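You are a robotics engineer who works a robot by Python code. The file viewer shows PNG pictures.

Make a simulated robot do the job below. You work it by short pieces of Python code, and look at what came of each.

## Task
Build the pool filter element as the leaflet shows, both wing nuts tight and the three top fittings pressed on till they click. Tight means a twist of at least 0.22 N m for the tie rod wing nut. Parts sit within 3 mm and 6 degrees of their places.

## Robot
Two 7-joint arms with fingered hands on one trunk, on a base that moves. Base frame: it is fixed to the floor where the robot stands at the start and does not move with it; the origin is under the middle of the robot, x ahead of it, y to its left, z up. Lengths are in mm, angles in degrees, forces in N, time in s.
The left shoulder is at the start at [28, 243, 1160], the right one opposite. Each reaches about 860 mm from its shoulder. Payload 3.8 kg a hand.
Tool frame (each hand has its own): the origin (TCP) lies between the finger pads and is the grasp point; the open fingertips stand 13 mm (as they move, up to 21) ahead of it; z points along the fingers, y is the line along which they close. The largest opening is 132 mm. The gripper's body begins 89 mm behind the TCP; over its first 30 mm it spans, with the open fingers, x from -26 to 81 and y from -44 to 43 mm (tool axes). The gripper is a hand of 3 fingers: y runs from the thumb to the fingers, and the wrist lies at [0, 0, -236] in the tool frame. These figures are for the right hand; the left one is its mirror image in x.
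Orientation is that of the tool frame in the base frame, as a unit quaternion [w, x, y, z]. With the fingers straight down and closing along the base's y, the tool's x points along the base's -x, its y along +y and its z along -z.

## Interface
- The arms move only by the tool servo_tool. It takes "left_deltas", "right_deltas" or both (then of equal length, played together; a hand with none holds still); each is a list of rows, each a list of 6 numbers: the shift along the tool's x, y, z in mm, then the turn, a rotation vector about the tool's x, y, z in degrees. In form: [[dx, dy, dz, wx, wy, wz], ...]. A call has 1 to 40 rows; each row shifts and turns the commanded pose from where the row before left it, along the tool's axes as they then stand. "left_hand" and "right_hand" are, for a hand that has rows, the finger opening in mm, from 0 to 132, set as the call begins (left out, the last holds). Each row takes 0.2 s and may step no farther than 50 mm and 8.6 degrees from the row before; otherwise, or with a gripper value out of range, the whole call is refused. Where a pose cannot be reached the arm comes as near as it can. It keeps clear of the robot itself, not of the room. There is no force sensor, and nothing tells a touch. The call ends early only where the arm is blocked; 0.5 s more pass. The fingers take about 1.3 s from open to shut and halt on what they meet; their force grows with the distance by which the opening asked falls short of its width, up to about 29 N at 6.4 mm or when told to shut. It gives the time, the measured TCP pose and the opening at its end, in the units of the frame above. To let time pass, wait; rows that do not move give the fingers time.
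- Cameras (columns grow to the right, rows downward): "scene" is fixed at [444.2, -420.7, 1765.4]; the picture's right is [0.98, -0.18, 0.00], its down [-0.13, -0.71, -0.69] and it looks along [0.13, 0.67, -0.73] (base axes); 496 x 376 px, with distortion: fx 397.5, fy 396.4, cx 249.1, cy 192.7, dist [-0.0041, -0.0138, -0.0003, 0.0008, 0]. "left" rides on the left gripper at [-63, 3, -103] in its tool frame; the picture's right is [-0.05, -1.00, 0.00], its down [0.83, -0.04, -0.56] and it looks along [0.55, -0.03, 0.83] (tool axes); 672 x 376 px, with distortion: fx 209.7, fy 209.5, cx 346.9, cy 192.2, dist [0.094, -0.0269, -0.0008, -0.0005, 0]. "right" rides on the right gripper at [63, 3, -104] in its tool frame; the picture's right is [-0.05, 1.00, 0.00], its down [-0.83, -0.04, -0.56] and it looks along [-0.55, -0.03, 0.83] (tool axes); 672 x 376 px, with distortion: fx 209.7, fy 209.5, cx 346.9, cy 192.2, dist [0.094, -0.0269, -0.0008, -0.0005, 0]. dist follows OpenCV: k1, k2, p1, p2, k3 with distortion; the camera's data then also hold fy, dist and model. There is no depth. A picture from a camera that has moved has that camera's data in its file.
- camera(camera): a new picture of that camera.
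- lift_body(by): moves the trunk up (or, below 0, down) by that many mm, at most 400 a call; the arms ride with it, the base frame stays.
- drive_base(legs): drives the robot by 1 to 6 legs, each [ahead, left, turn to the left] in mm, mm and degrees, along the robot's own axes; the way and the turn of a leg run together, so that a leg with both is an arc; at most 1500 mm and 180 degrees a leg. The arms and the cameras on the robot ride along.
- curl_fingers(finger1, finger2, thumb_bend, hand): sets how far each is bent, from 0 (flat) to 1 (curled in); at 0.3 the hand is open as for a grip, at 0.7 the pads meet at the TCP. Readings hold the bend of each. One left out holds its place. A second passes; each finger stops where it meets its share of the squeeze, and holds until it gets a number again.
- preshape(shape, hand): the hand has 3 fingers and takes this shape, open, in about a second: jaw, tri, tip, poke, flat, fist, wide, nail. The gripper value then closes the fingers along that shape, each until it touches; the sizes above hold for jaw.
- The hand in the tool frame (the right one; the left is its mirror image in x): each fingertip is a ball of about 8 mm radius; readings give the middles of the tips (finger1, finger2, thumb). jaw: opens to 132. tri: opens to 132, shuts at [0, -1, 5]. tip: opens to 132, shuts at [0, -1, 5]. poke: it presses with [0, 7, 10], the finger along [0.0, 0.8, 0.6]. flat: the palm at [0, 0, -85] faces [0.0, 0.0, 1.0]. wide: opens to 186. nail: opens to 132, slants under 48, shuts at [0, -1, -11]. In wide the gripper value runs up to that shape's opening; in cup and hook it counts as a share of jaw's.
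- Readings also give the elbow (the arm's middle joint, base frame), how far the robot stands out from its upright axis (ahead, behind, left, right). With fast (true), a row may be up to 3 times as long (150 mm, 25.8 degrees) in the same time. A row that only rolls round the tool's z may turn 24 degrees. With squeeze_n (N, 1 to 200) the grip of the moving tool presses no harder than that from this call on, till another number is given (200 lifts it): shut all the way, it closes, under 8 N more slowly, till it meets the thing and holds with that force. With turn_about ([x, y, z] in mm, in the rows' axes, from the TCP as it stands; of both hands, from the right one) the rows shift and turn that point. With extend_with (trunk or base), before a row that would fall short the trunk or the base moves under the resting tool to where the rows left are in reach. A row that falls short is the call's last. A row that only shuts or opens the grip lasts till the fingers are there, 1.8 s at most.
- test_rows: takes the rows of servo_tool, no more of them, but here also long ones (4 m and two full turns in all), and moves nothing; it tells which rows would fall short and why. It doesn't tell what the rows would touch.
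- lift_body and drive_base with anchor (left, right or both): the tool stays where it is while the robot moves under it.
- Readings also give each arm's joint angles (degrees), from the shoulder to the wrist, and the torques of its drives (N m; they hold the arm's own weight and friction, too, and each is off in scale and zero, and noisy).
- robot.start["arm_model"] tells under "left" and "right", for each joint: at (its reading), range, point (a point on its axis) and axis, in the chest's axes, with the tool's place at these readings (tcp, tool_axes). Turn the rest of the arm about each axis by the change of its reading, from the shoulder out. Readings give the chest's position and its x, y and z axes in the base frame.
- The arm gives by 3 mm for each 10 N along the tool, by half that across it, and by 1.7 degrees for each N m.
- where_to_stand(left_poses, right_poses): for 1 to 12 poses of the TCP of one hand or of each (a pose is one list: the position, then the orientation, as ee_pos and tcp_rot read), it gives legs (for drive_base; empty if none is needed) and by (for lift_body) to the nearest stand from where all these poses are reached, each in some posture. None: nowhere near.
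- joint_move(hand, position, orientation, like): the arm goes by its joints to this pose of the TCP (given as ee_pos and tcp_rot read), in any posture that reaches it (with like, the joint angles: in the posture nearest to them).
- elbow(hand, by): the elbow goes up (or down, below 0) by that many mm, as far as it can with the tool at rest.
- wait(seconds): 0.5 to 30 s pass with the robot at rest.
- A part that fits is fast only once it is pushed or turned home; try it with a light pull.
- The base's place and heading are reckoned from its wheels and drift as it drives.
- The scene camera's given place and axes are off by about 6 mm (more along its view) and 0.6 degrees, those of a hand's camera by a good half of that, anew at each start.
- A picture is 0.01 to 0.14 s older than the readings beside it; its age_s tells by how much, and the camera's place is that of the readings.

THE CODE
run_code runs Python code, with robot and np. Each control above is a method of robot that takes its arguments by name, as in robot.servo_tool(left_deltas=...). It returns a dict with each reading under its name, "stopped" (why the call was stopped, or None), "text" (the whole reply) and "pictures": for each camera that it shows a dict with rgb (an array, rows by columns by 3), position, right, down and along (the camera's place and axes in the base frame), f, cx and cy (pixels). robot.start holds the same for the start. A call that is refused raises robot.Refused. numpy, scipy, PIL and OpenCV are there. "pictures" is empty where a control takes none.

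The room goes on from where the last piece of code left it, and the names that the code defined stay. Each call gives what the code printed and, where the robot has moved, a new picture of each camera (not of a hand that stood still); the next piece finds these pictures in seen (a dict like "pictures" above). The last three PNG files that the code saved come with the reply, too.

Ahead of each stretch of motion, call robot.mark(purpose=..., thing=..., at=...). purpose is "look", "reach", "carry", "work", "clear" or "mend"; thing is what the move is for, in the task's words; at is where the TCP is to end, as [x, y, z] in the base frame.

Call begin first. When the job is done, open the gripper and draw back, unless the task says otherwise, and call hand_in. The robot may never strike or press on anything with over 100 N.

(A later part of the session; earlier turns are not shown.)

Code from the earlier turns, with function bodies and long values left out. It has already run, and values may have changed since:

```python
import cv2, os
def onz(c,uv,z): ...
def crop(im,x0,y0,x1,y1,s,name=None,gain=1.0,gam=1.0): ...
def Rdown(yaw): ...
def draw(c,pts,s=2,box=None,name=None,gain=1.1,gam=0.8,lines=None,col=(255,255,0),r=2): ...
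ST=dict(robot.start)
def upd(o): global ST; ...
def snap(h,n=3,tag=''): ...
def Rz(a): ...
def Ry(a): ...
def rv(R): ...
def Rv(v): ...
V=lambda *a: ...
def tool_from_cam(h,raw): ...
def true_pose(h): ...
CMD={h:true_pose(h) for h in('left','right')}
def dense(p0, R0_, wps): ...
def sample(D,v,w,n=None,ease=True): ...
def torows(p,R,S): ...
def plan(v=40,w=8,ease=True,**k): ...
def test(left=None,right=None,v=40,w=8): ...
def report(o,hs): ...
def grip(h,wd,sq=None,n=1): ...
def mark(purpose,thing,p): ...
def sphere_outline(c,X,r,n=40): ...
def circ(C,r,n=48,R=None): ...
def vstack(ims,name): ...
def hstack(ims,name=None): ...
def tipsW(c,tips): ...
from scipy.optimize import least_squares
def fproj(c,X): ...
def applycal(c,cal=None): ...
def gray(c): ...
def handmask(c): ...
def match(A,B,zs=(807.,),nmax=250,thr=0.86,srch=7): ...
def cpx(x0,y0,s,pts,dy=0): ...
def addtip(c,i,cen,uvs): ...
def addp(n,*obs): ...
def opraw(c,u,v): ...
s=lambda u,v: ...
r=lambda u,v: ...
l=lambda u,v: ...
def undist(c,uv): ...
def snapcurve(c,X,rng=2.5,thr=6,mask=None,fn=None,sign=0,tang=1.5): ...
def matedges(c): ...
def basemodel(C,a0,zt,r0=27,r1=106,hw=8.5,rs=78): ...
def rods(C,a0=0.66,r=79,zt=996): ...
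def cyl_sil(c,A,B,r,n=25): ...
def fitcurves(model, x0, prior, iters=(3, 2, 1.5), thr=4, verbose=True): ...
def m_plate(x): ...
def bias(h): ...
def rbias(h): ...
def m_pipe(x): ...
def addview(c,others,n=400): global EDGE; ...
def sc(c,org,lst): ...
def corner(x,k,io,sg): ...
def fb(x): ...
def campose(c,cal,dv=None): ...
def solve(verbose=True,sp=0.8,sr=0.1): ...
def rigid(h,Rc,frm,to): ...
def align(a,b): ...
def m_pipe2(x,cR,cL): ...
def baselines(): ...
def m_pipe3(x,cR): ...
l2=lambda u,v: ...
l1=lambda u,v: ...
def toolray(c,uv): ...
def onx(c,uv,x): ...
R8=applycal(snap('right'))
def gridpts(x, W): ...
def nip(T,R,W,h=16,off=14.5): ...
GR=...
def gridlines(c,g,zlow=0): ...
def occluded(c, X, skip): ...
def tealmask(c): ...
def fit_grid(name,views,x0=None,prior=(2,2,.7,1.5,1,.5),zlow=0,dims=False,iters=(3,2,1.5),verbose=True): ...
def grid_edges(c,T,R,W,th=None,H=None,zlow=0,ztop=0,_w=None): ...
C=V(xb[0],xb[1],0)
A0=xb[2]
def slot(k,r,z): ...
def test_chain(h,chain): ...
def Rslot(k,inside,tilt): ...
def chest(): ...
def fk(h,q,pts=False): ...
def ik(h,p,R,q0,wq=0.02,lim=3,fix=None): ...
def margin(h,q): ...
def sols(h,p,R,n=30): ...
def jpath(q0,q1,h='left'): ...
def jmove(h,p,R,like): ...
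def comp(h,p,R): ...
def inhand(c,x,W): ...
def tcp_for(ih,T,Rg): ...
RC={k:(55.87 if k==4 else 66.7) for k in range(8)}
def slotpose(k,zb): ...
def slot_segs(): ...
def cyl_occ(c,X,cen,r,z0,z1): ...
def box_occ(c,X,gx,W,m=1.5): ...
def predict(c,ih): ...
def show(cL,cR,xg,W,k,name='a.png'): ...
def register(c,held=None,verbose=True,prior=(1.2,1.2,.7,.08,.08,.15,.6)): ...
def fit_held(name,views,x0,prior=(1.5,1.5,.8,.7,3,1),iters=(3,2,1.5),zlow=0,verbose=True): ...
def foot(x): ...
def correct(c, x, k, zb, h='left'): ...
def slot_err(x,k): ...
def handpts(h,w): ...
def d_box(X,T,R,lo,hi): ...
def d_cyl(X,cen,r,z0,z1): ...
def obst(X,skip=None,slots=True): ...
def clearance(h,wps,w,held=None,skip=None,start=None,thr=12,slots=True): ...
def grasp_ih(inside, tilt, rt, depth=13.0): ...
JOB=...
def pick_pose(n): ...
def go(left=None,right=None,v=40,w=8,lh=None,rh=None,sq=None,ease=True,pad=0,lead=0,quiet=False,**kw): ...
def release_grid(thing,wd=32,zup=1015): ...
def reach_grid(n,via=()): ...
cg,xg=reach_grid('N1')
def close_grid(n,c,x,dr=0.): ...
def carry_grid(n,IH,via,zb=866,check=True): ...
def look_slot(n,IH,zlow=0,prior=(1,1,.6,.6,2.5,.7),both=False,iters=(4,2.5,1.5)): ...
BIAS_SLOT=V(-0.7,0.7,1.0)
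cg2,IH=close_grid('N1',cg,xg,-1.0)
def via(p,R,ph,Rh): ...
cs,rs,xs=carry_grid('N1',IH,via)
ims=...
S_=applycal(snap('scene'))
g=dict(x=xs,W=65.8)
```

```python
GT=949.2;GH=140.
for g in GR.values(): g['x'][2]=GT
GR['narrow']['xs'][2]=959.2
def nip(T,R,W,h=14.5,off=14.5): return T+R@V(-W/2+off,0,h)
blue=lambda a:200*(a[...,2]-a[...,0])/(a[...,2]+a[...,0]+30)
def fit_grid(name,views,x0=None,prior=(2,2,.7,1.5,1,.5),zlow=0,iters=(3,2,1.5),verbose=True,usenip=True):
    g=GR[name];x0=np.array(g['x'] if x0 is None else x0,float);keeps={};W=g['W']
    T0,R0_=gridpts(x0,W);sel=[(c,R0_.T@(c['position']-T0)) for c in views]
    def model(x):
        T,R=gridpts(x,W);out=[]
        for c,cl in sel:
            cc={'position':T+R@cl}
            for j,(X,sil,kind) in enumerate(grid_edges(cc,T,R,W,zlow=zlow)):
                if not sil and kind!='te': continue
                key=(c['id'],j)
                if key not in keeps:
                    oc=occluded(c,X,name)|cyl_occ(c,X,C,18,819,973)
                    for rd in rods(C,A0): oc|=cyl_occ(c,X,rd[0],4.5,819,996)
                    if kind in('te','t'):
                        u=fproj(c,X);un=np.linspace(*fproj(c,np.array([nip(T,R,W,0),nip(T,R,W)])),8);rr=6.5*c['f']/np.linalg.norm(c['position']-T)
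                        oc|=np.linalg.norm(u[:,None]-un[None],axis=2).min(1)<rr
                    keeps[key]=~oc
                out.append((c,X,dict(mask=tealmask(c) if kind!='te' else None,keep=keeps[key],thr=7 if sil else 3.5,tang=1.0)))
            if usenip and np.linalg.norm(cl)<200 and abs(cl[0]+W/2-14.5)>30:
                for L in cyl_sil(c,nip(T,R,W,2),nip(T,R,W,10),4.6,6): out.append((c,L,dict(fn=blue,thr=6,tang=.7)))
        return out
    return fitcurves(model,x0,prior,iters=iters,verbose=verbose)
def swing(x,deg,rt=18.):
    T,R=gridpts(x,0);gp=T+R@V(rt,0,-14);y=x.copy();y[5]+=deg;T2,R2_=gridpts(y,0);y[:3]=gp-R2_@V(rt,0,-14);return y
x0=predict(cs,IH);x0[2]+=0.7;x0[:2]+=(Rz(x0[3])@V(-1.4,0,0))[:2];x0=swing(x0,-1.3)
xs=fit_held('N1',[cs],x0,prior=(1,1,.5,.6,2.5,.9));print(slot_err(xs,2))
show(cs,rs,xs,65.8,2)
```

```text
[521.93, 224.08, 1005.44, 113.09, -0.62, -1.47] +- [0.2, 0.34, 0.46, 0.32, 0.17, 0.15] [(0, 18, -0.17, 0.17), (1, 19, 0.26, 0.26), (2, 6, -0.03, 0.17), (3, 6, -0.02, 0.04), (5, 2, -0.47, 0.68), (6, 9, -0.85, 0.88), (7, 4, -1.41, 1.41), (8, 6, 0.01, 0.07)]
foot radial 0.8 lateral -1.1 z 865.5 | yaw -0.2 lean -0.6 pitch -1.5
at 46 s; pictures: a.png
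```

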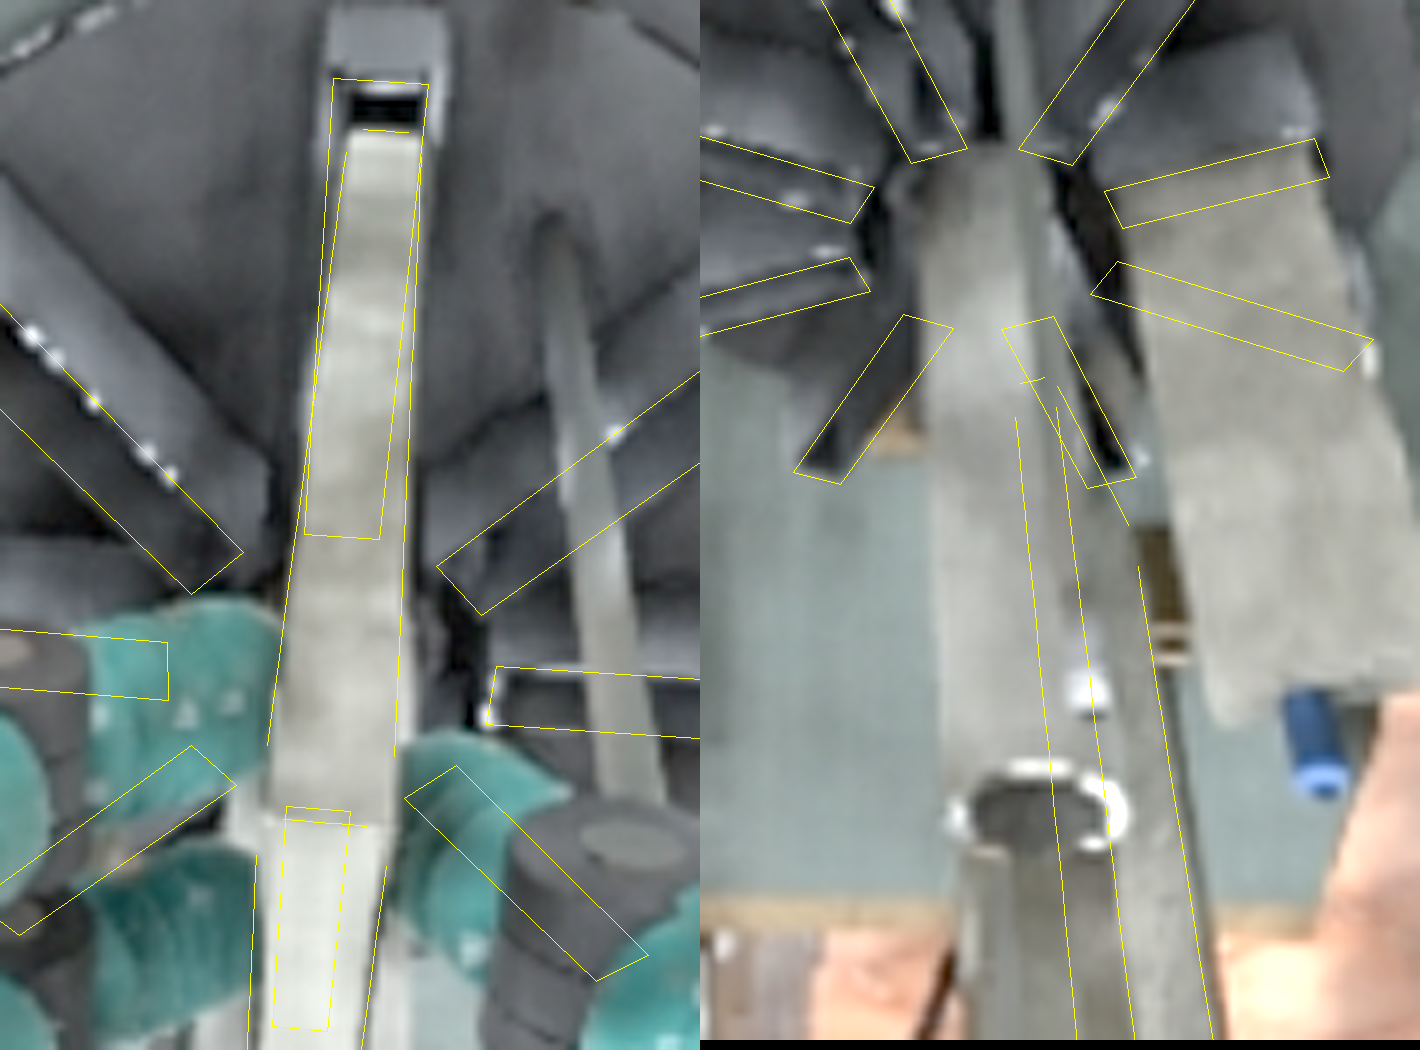

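```python
def serr(x,k):
    Z=Rz(A0+22.5+45*k);e=Z.T@(foot(x)-slot(k,RC[k],0));return e,(x[3]-(A0+22.5+45*k)+180)%360-180
def insert_grid(n,c,x,both=False):
    k=JOB[n][0];IH=inhand(c,x,65.8)
    go(left=[correct(c,x,k,856)],v=8,w=2)
    c,r,x=look_slot(n,IH,prior=(.8,.8,.4,.5,1.5,.6),both=both,iters=(2.5,1.5));e,ya=serr(x,k)
    if abs(e[0])>2.2 or abs(e[1])>2.2 or abs(ya)>1.5: print('NOT inserted');return c,r,x
    return push_grid(n,c,x)
def push_grid(n,c,x):
    k=JOB[n][0];IH=inhand(c,x,65.8)
    a=correct(c,x,k,min(854,foot(x)[2]));b=correct(c,x,k,817.8)
    go(left=[(a[0],a[1],1),b],v=8,w=2)
    c,r,x=look_slot(n,IH,zlow=36,prior=(1,1,2,.5,1.5,1.),iters=(3,2,1.5))
    return c,r,x
def seated(n):
    k=JOB[n][0];GR[n]['xs']=np.r_[slot(k,RC[k],959.2),A0+22.5+45*k,0,0];GR[n]['t1']=ST['time']
cs,rs,xs=insert_grid('N1',cs,xs)
```

```text
left t=46.6 at [512.4 245.8 985.4] err [-0.4  0.5  0.1] rot [0.2, -0.16, 0.01] read- [ 1.5 -0.1 -1.5] w 6.1 tips [[-12.4, 10.5, 5.8], [11.6, 9.5, 5.2], [0.0, -12.6, 3.7]]
    j [95.3, 66.3, -68.2, 133.5, -82.8, 74.3, 111.4] tq [11.16, 3.27, 4.62, -0.93, -0.09, -0.31, 0.02] chest [ 179.7  156.1 1163.4]
reg left 21 dv [-0.64, -0.59, -0.1, -0.01, 0.01, 0.02, 0.24] mad 0.14
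pred foot radial 0.2 lateral 0.2 z 855.5 | yaw 0.2 lean -0.2 pitch -0.1
[520.94, 226.5, 995.57, 113.32, 0.01, -0.2] +- [0.19, 0.32, 0.37, 0.29, 0.15, 0.15] [(0, 18, -0.17, 0.17), (1, 17, 0.21, 0.22), (2, 6, -0.22, 0.66), (3, 6, -0.01, 0.06), (5, 3, 0.89, 0.89), (6, 8, -0.3, 0.75), (7, 4, -1.38, 1.38), (8, 6, 0.16, 0.16)]
fit  foot radial 0.3 lateral 0.4 z 855.6 | yaw 0.1 lean 0.0 pitch -0.2
left t=48.5 at [513.6 246.2 948.2] err [0.5 0.6 0.7] rot [0.18, -0.08, -0.01] read- [-0.7 -0.3 -0.5] w 6.1 tips [[-12.4, 10.5, 5.8], [11.6, 9.5, 5.2], [0.0, -12.6, 3.7]]
    j [90.9, 65.0, -71.1, 133.9, -89.5, 72.0, 111.9] tq [10.85, 4.63, 3.96, 0.39, 0.03, 0.04, 0.04] chest [ 179.5  155.9 1163.5]
reg left 25 dv [-1.5, -0.02, -0.3, -0.0, 0.02, 0.02, 0.36] mad 0.12
pred foot radial 0.7 lateral -0.1 z 818.2 | yaw -0.0 lean 0.1 pitch -0.0
[521.56, 227.34, 958.14, 113.27, 0.38, -0.45] +- [0.35, 0.69, 1.03, 0.29, 0.18, 0.78] [(0, 13, -0.16, 0.25), (1, 20, 0.06, 0.07), (2, 3, 0.1, 0.12), (4, 4, 1.17, 1.17), (5, 7, -0.63, 0.63), (6, 6, -0.73, 0.73), (7, 6, 0.43, 0.43)]
fit  foot radial 1.4 lateral 0.4 z 818.1 | yaw 0.0 lean 0.4 pitch -0.5
at 48 s; pictures: scene, left, a.png
```

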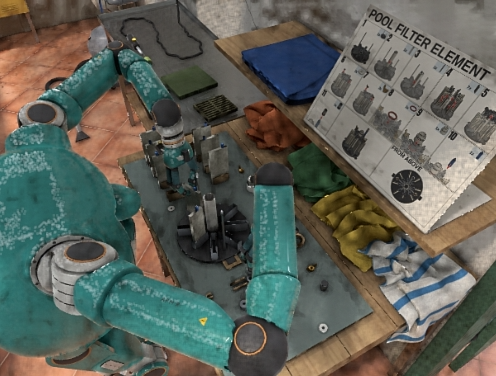

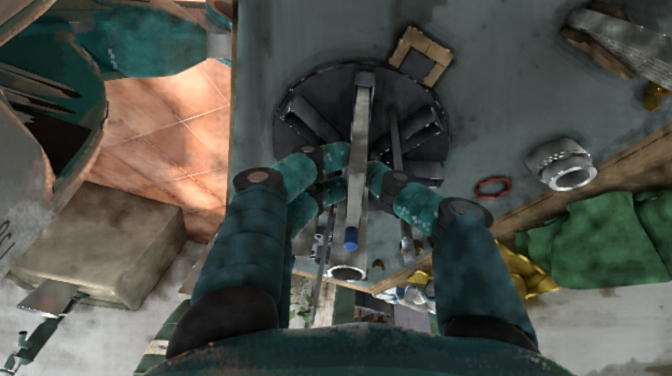

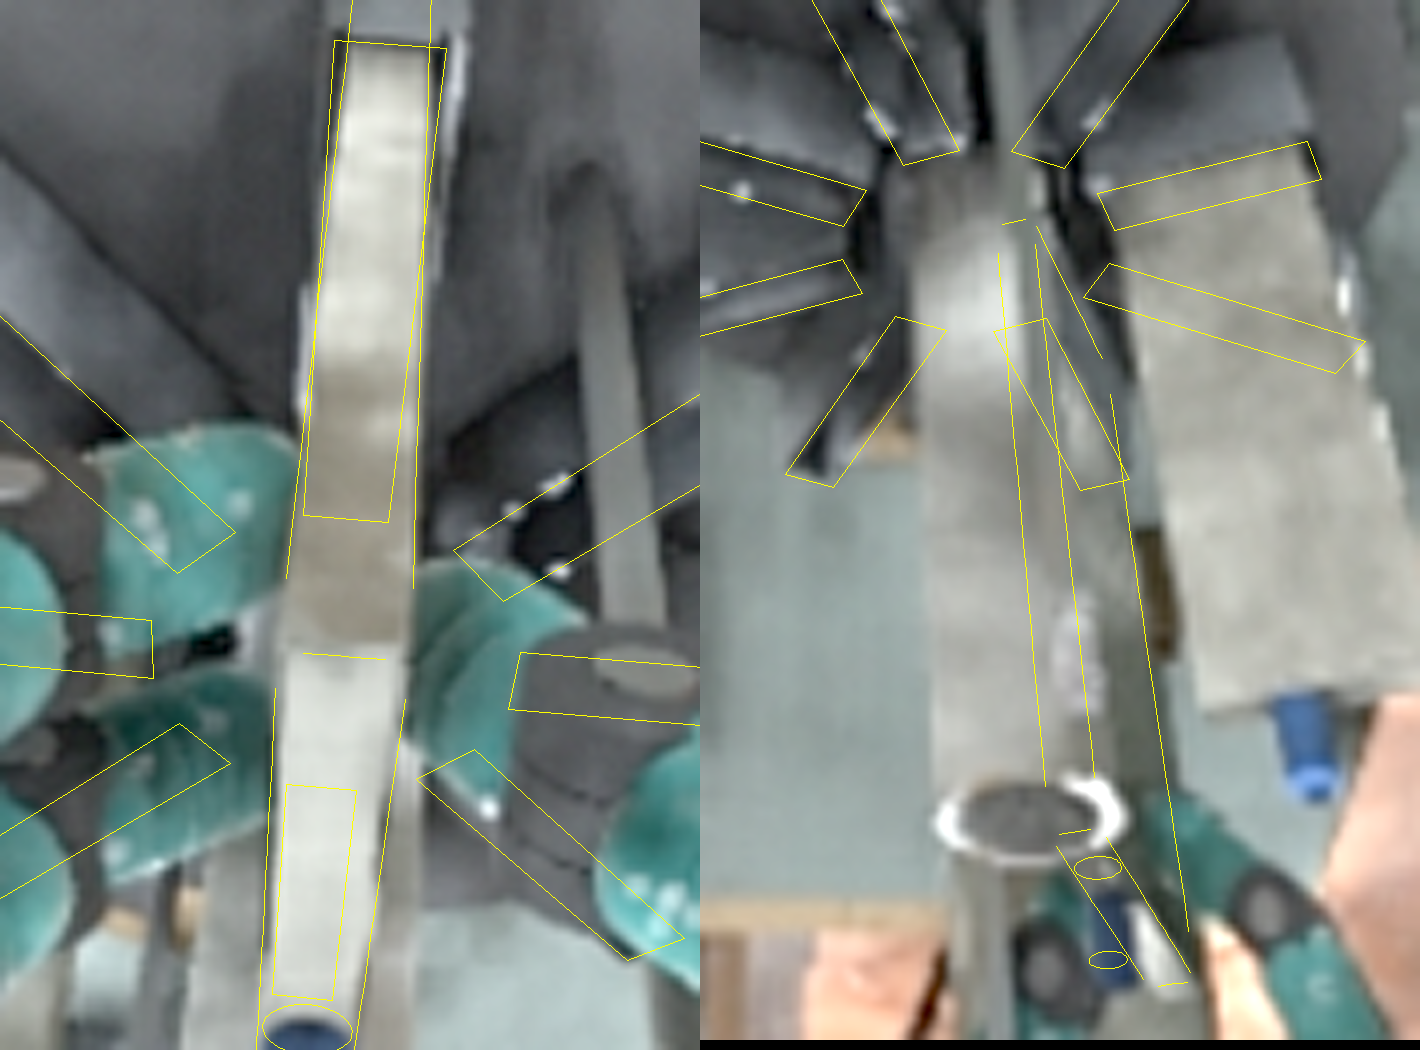

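```python
seated('N1');release_grid('grid',22,1018)
c=applycal(snap('left'));register(c);r=applycal(snap('right'));r['dv']=R8['dv'].copy();applycal(r);s_=applycal(snap('scene'))
def placed_lines(c): return [L for g in GR.values() if 'xs' in g for L in gridlines(c,dict(x=g['xs'],W=g['W']))]+[circ((C[0],C[1],971.3),16)]
hstack([draw(r,None,7,(335,250,445,376),None,1.4,.7,lines=placed_lines(r)),crop(r['rgb'],335,250,445,376,7,None,1.4,.7)],'a.png')
hstack([draw(s_,None,8,(165,160,255,270),None,1.4,.7,lines=placed_lines(s_)),draw(c,None,5,(270,40,420,220),None,1.4,.7,lines=placed_lines(c))],'b.png')
```

```text
left t=50.9 at [ 512.7  246.6 1016.2] err [-0.4  1.  -1.8] rot [0.32, 0.02, 0.21] read- [ 0.3 -0.4  0.3] w 22.5 tips [[-11.7, 18.7, 4.3], [12.2, 19.5, 4.4], [-0.3, -19.6, 5.1]]
    j [98.1, 67.3, -65.6, 132.3, -77.4, 76.7, 110.4] tq [12.05, 3.61, 4.74, -1.04, 0.07, -0.11, 0.04] chest [ 177.2  156.8 1166.4]
reg left 33 dv [-0.97, -0.92, -0.19, -0.01, 0.01, -0.04, 0.29] mad 0.26
at 51 s; pictures: scene, left, a.png, b.png
```

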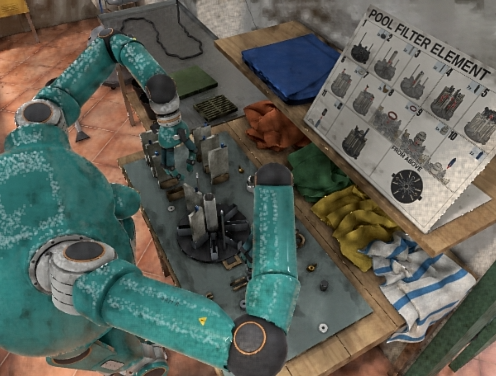

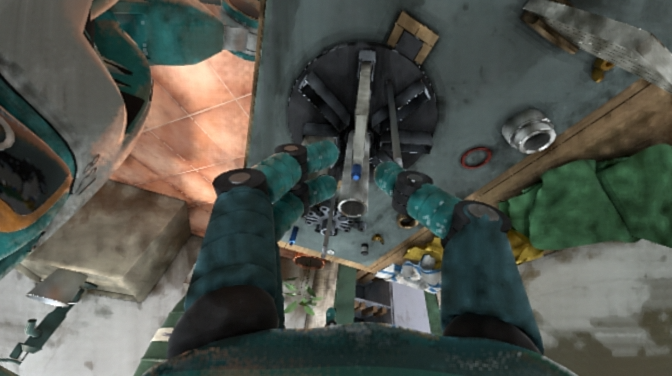

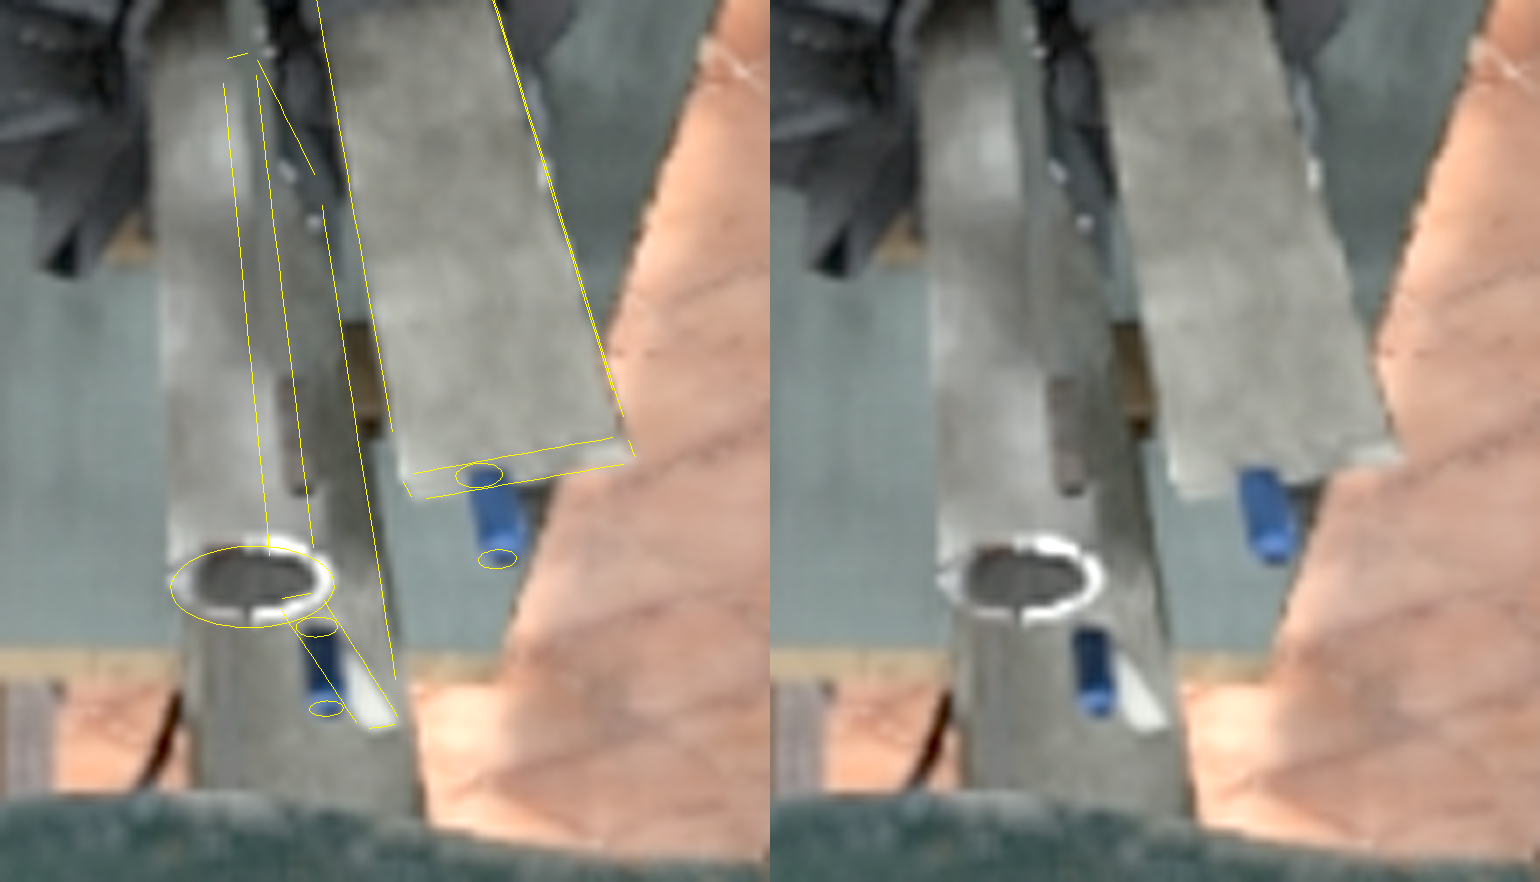

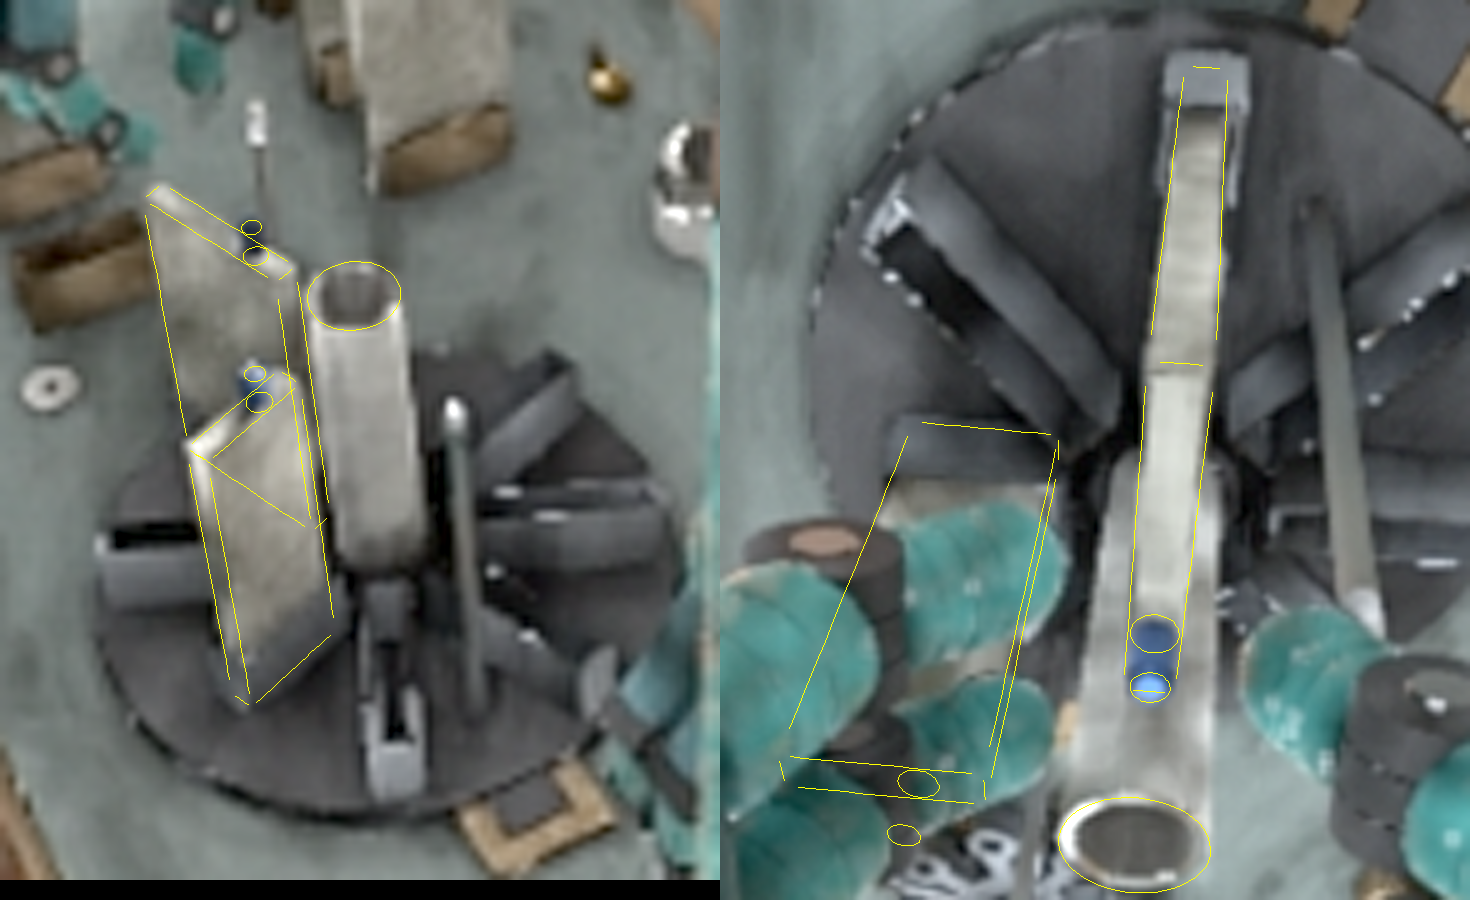

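```python
def nip(T,R,W,h=14.5,off=16.): return T+R@V(-W/2+off,0,h)
LEAN=4.1
for k in('N2','N3','N4'): GR[k]['x'][0]-=1.0
(p,R),ih=pick_pose('F1')
cg,xg=reach_grid('F1',via=[(V(560,300,1030),Ry(-4)@Rdown(65),30)])
```

```text
clear: {'hand-F1': 9.7}
left t=54.7 at [641.1 363.  939.9] err [-0.5  2.4  0.3] rot [0.06, -0.07, -0.07] read- [-1.4 -1.3  0.7] w 32.7 tips [[-11.8, 24.1, 5.2], [12.5, 24.4, 5.0], [-0.4, -25.3, 4.0]]
    j [90.0, 67.8, -72.7, 117.7, -100.5, 84.6, -18.2] tq [12.83, 4.98, 5.52, 0.2, -0.23, 0.0, 0.02] chest [ 178.6  155.9 1163.3]
[661.17, 360.41, 949.32, 180.47, -0.0, -0.03] +- [0.13, 0.1, 0.27, 0.26, 0.4, 0.3] [(0, 3, 0.47, 0.47), (1, 6, -0.23, 0.35), (2, 12, -0.05, 0.25), (3, 10, 0.01, 0.06)]
grid in hand [-21.5  -2.5  -5.2] wanted [-20.8  -0.6  -5.4]
at 55 s; pictures: scene, left, b.png
```

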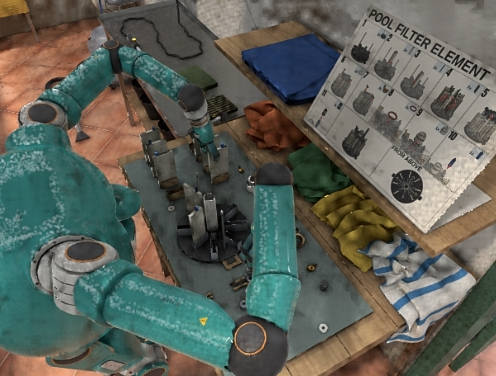

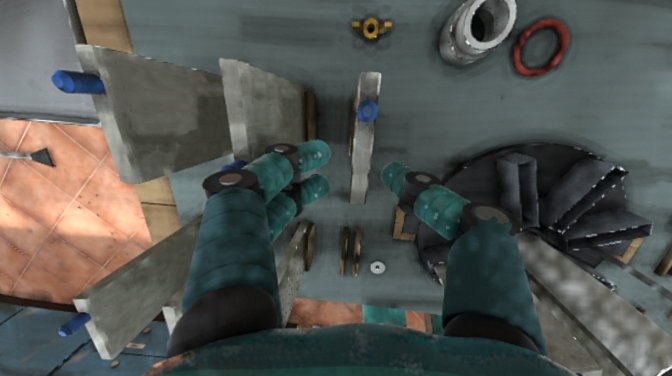

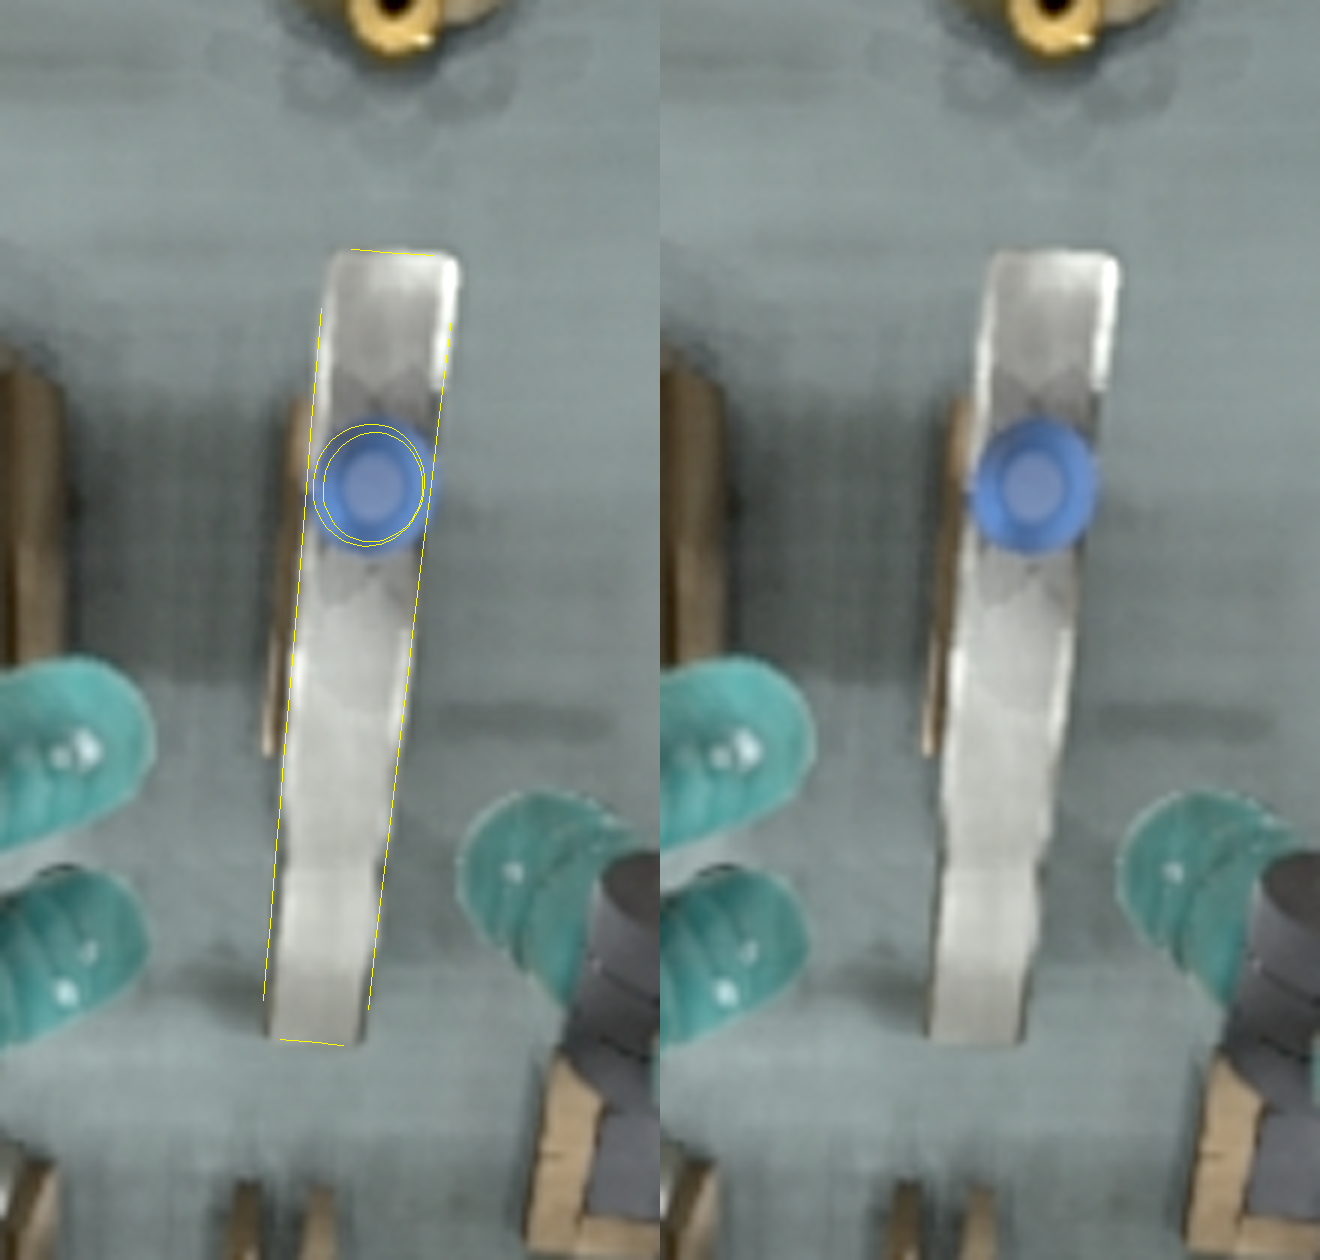

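```python
def register_to(c,ref,box,z=825.,verbose=False):
    # same camera, nearly the same place: align on static patches
    c['dv']=ref['dv'].copy();applycal(c);g0=gray(ref);g1=gray(c);m=np.zeros(g0.shape,np.uint8);m[box[1]:box[3],box[0]:box[2]]=1;m&=tealmask(ref)
    pts=cv2.goodFeaturesToTrack(cv2.GaussianBlur(g0,(0,0),1),120,.02,6,mask=m,blockSize=5)
    X=np.array([onz(ref,uv,z) for uv in pts[:,0]]);p1=fproj(c,X).astype(np.float32)[:,None]
    n8=lambda g:np.clip((g-g[box[1]:box[3],box[0]:box[2]].mean())/g[box[1]:box[3],box[0]:box[2]].std()*35+128,0,255).astype(np.uint8)
    p1,st,er=cv2.calcOpticalFlowPyrLK(n8(g0),n8(g1),pts,p1,winSize=(13,13),maxLevel=1,flags=cv2.OPTFLOW_USE_INITIAL_FLOW)
    ok=st[:,0]>0;X=X[ok];U=p1[ok,0];d0=ref['dv'].copy();pr=V(1.2,1.2,1.2,.12,.12,.12)
    def f(d):
        c['dv']=d;applycal(c);r=((fproj(c,X)-U)/.3).ravel();return np.r_[r/(1+(r/1.5)**2)**.35,(d-d0)/pr]
    so=least_squares(f,d0,x_scale=pr);f(so.x)
    if verbose: print('regR',len(X),np.round(so.x-d0,2).tolist(),round(float(np.median(abs(fproj(c,X)-U))),2))
def snapR():
    r=applycal(snap('right'));register_to(r,R8,(150,10,520,215),verbose=True);return r
def look_slot(n,IH,zlow=0,prior=(1,1,.6,.6,2.5,.9),both=False,iters=(4,2.5,1.5),sw=0.):
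    k=JOB[n][0];c=applycal(snap('left'));r=snapR()
    register(c,(predict(c,IH),65.8));x0=swing(predict(c,IH),sw,JOB[n][3]-66.7);print('pred',slot_err(x0,k))
    x=fit_held(n,[c,r] if both else [c],x0,prior=prior,zlow=zlow,iters=iters,verbose=both);print('fit ',slot_err(x,k))
    show(c,r,x,65.8,k);return c,r,x
def carry_grid(n,IH,via,zb=866,both=False):
    k=JOB[n][0];ph,Rh=tcp_for(IH,*slotpose(k,zb));ph=ph-BIAS_SLOT
    p,R=CMD['left'];wps=via(p,R,ph,Rh)+[(ph,Rh)]
    b=clearance('left',wps,7,held=(IH,65.8),skip=n,thr=14)
    assert min(b.values())>3
    o=robot.test_rows(left_deltas=torows(*CMD['left'],plan(45,8,left=wps)['left']))
    assert 'every row' in o['text'],o['text']
    mark('carry','grid',tcp_for(IH,*slotpose(k,819))[0]);GR[n]['t0']=ST['time']+.01
    go(left=wps,v=45)
    return look_slot(n,IH,both=both,sw=-1.3*(JOB[n][3]-66.7)/18)
PB=V(-0.3,2.0,0)
def reach_grid(n,via=()):
    (p,R),ih=pick_pose(n);mark('reach','grid',p)
    pc=p-PB
    wps=list(via)+[(V(pc[0],pc[1],1010),R,25),(pc,R)]
    b=clearance('left',wps,32,thr=9)
    assert min(b.values())>3
    go(left=wps,lh=32,v=42)
    c=applycal(snap('left'));x=fit_grid(n,[c],zlow=32,prior=(1.5,1.5,.3,.4,.4,.3))
    g=dict(x=x,W=65.8)
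    hstack([draw(c,None,4,(305,30,415,260),None,1.4,.7,lines=gridlines(c,g)),crop(c['rgb'],305,30,415,260,4,None,1.4,.7)],'b.png')
    print('grid in hand',inhand(c,x,65.8)[0],'wanted',ih[0]);return c,x
cg2,IH=close_grid('F1',cg,xg,0.)
def via(p,R,ph,Rh):
    out=Rz(A0+22.5+45*1)@V(1,0,0)
    return [(V(p[0],p[1],1000),R,12),(V(636,335,1010),Rz(-25)@R,20),(ph+out*38+V(0,0,12),Rh,18),(ph+V(0,0,10),Rh,8)]
cs,rs,xs=carry_grid('F1',IH,via,both=True)
```

```text
left t=55.7 at [642.6 360.7 939.9] err [0.2 2.  0.3] rot [0.16, -0.08, 0.02] read- [-1.1 -0.7  0.5] w 10.5 tips [[-12.4, 12.3, 5.0], [11.3, 11.4, 5.5], [-0.3, -15.2, 4.0]]
    j [90.1, 67.4, -72.7, 117.3, -100.5, 84.7, -18.1] tq [13.46, 5.26, 5.18, 0.27, -0.19, 0.01, -0.01] chest [ 178.7  155.8 1163.2]
[661.64, 359.62, 949.31, 180.66, 0.02, 0.01] +- [0.13, 0.12, 0.27, 0.22, 1.0, 0.2] [(0, 4, -0.17, 0.49), (1, 4, -0.08, 0.18), (2, 7, 0.01, 0.15), (3, 5, 0.06, 0.2)]
in hand [-20.6  -1.   -5.3] [ 0.1 -0.   0.1]
clear: {'hand-rodL': 7.1, 'load-slots': 13.0}
left t=59.8 at [581.5 243.2 996.1] err [ 0.3 -0.8  0.5] rot [0.25, -0.33, 0.2] read- [0.7 0.9 1.5] w 6.2 tips [[-11.6, 9.1, 4.1], [11.3, 9.3, 4.3], [-0.5, -12.3, 3.0]]
    j [92.6, 60.0, -63.2, 116.6, -80.6, 82.6, -124.1] tq [13.46, 4.39, 5.8, -0.28, -0.01, -0.36, -0.03] chest [ 178.5  155.9 1163.6]
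Traceback (most recent call last):
  File "code57", line 30, in carry_grid
    return look_slot(n,IH,both=both,sw=-1.3*(JOB[n][3]-66.7)/18)
  File "code57", line 17, in look_slot
    k=JOB[n][0];c=applycal(snap('left'));r=snapR()
                                           ~~~~~^^
  File "code57", line 15, in snapR
    r=applycal(snap('right'));register_to(r,R8,(150,10,520,215),verbose=True);return r
                              ~~~~~~~~~~~^^^^^^^^^^^^^^^^^^^^^^^^^^^^^^^^^^^^
  File "code57", line 8, in register_to
    p1,st,er=cv2.calcOpticalFlowPyrLK(n8(g0),n8(g1),pts,p1,winSize=(13,13),maxLevel=1,flags=cv2.OPTFLOW_USE_INITIAL_FLOW)
             ~~~~~~~~~~~~~~~~~~~~~~~~^^^^^^^^^^^^^^^^^^^^^^^^^^^^^^^^^^^^^^^^^^^^^^^^^^^^^^^^^^^^^^^^^^^^^^^^^^^^^^^^^^^^
cv2.error: OpenCV(4.12.0) :-1: error: (-5:Bad argument) in function 'calcOpticalFlowPyrLK'
> Overload resolution failed:
>  - Layout of the output array nextPts is incompatible with cv::Mat
>  - Expected Ptr<cv::UMat> for argument 'nextPts'
at 60 s; pictures: scene, left
```

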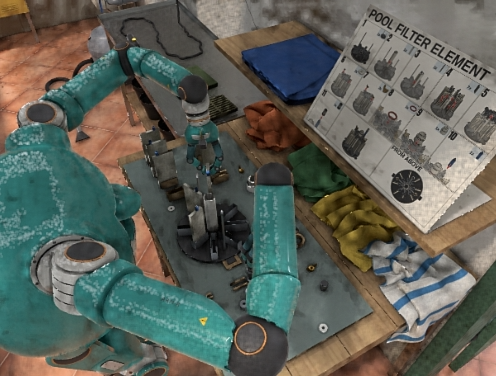

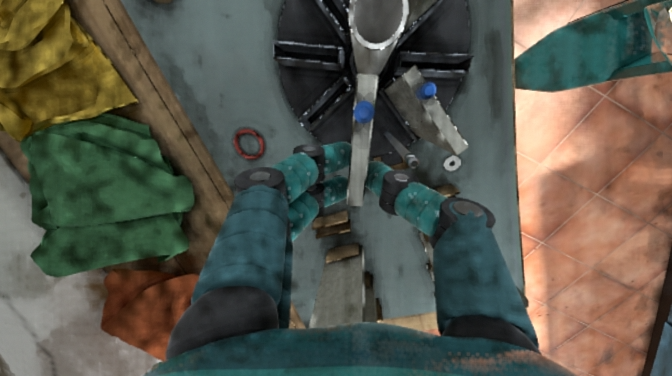

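```python
def register_to(c,ref,box,z=825.,verbose=False):
    c['dv']=ref['dv'].copy();applycal(c);g0=gray(ref);g1=gray(c);m=np.zeros(g0.shape,np.uint8);m[box[1]:box[3],box[0]:box[2]]=1;m&=tealmask(ref)
    pts=cv2.goodFeaturesToTrack(cv2.GaussianBlur(g0,(0,0),1),120,.02,6,mask=m,blockSize=5)
    X=np.array([onz(ref,uv,z) for uv in pts[:,0]]);p1=np.ascontiguousarray(fproj(c,X).astype(np.float32).reshape(-1,1,2))
    n8=lambda g:np.clip((g-g[box[1]:box[3],box[0]:box[2]].mean())/g[box[1]:box[3],box[0]:box[2]].std()*35+128,0,255).astype(np.uint8)
    p1,st,er=cv2.calcOpticalFlowPyrLK(n8(g0),n8(g1),pts,p1,winSize=(13,13),maxLevel=1,flags=cv2.OPTFLOW_USE_INITIAL_FLOW)
    ok=st[:,0]>0;X=X[ok];U=p1[ok,0];d0=ref['dv'].copy();pr=V(1.2,1.2,1.2,.12,.12,.12)
    def f(d):
        c['dv']=d;applycal(c);r=((fproj(c,X)-U)/.3).ravel();return np.r_[r/(1+(r/1.5)**2)**.35,(d-d0)/pr]
    so=least_squares(f,d0,x_scale=pr);f(so.x)
    if verbose: print('regR',len(X),np.round(so.x-d0,2).tolist(),round(float(np.median(abs(fproj(c,X)-U))),2))
cs,rs,xs=look_slot('F1',IH,both=True,sw=-1.3)
hstack([crop(cs['rgb'],315,40,415,220,6,None,1.5,.7),crop(rs['rgb'],315,230,405,376,7,None,1.6,.65)],'b.png')
```

```text
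regR 120 [-0.68, 0.2, 0.98, -0.02, 0.03, -0.14] 0.16
reg left 164 dv [0.03, 0.09, -0.13, 0.0, 0.0, 0.1, 0.17] mad 0.22
pred foot radial 2.7 lateral -2.1 z 864.9 | yaw 0.3 lean -0.2 pitch -1.7
[572.97, 225.83, 1005.33, 68.55, 0.32, -2.91] +- [0.13, 0.13, 0.35, 0.35, 0.2, 0.55] [(0, 6, -0.01, 0.21), (1, 6, -0.09, 0.15), (2, 9, -0.13, 0.18), (3, 4, 0.14, 0.31), (4, 11, -0.21, 0.26), (6, 5, -0.31, 0.31), (8, 3, 0.18, 0.18), (10, 16, -0.1, 0.16)]
fit  foot radial 5.8 lateral -0.5 z 865.5 | yaw 0.3 lean 0.3 pitch -2.9
at 60 s; pictures: a.png, b.png
```

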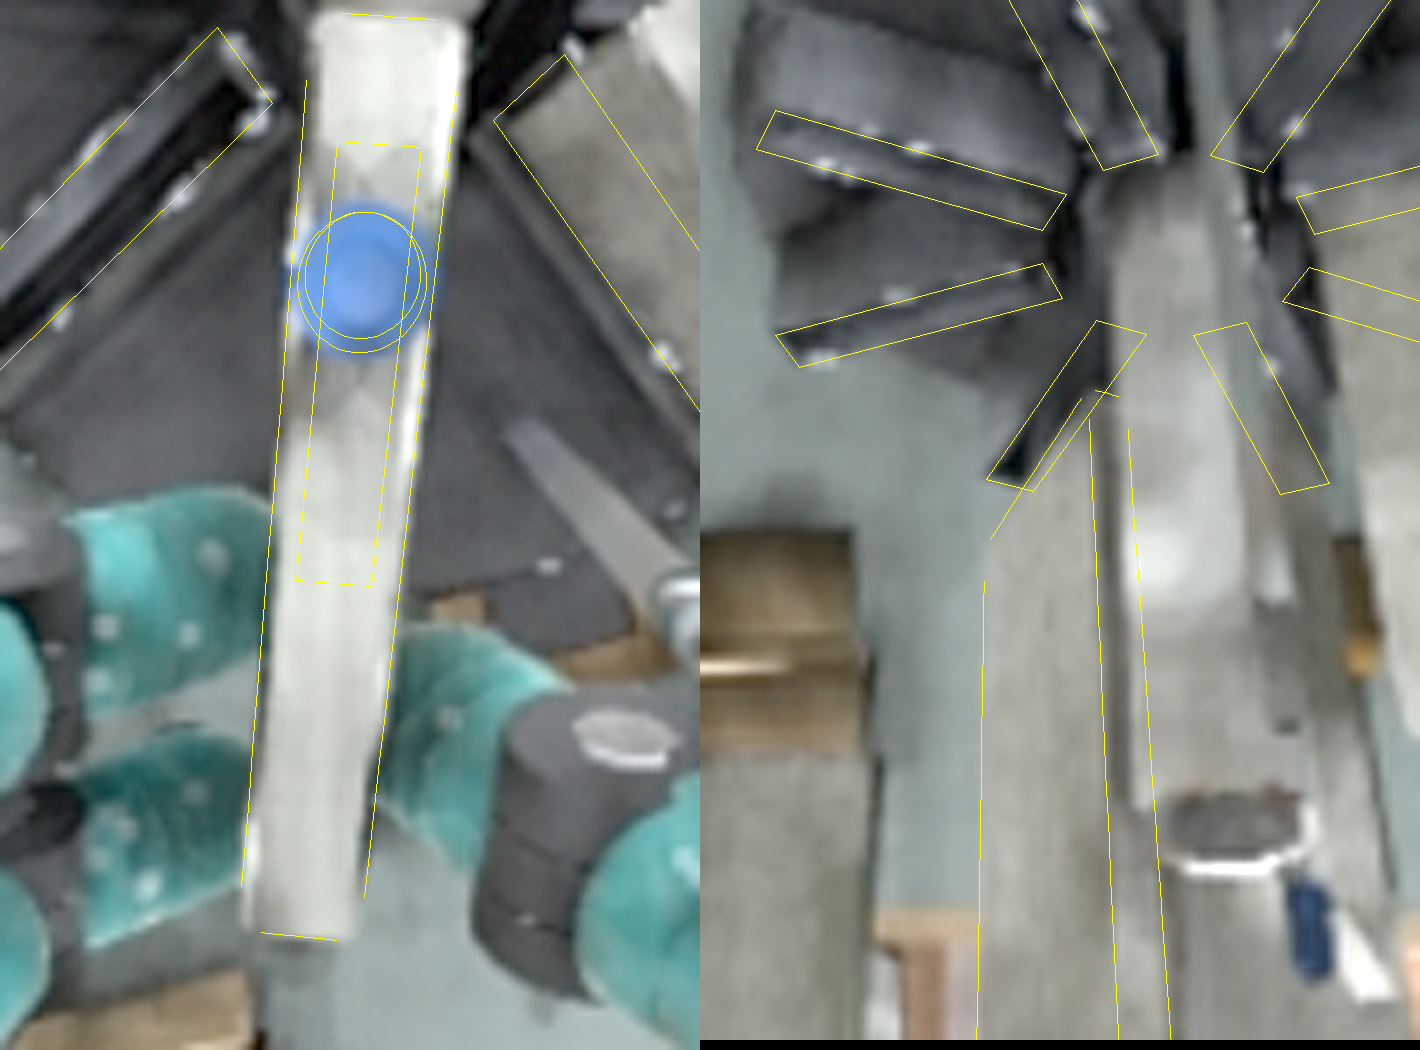

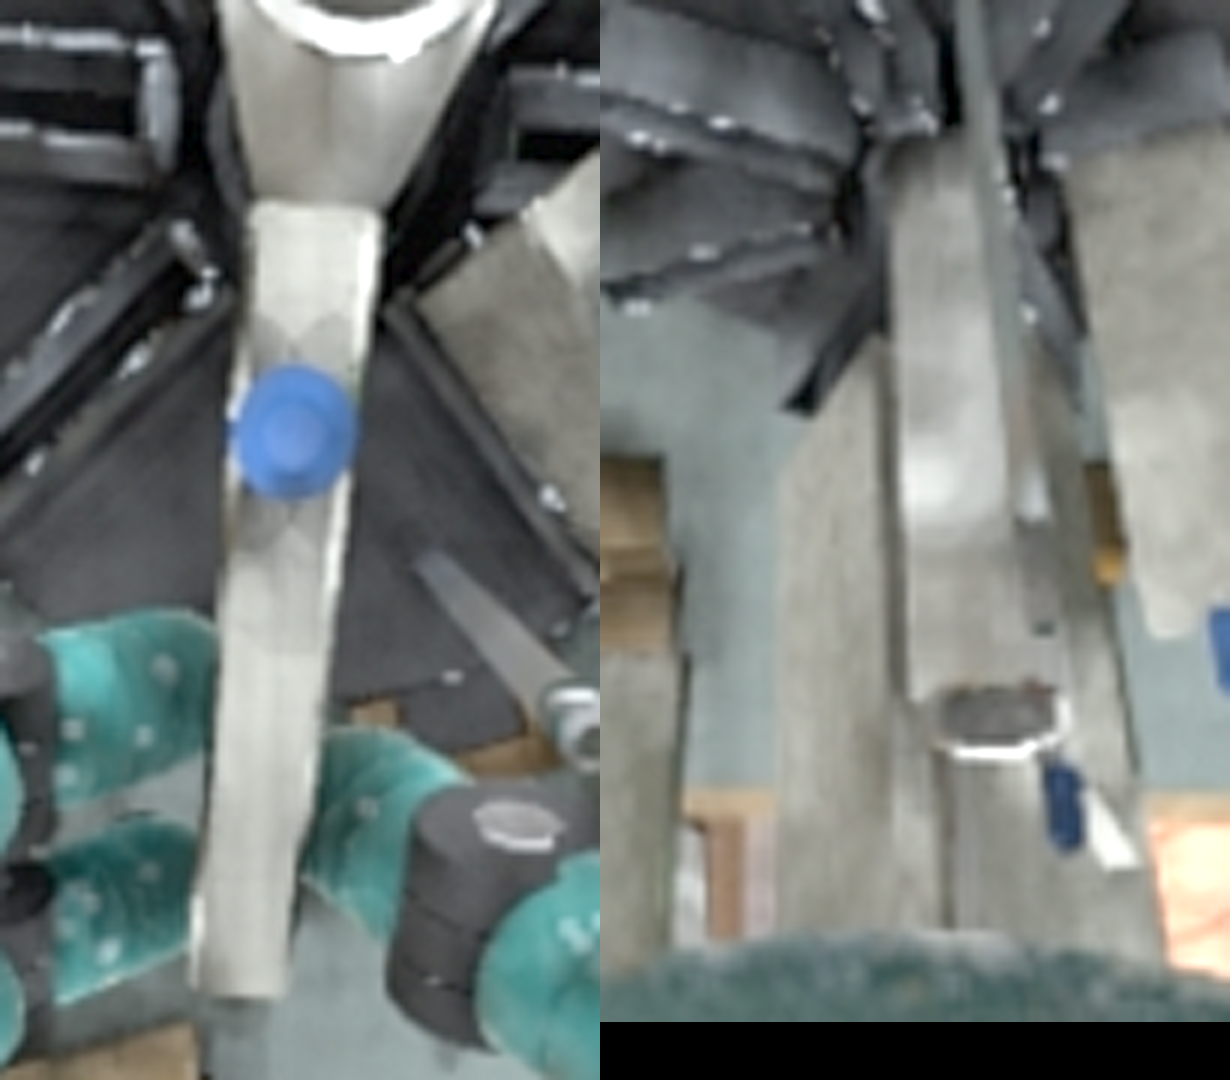

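```python
S_=applycal(snap('scene',6));rs=applycal(snap('right',8));register_to(rs,R8,(150,10,520,215))
x0=predict(cs,IH);ims=[];ims2=[]
for sw in(-1.3,-2.6):
    x=swing(x0,sw,18.3);x[4]+=0.5;x[:2]+=(Rz(x[3])@V(0,0.5,0))[:2];print(slot_err(x,1));g=dict(x=x,W=65.8)
    ims.append(draw(rs,None,16,(330,272,360,312),None,1.9,.65,lines=gridlines(rs,g)))
    ims2.append(draw(S_,None,12,(190,150,230,225),None,1.5,.7,lines=gridlines(S_,g)))
hstack(ims+[crop(rs['rgb'],330,272,360,312,16,None,1.9,.65)],'a.png');hstack(ims2+[crop(S_['rgb'],190,150,230,225,12,None,1.5,.7)],'b.png')
```

```text
foot radial 2.7 lateral -0.3 z 864.9 | yaw 0.3 lean 0.3 pitch -1.7
foot radial 5.6 lateral -0.3 z 864.6 | yaw 0.3 lean 0.3 pitch -3.0
at 60 s; pictures: a.png, b.png
```

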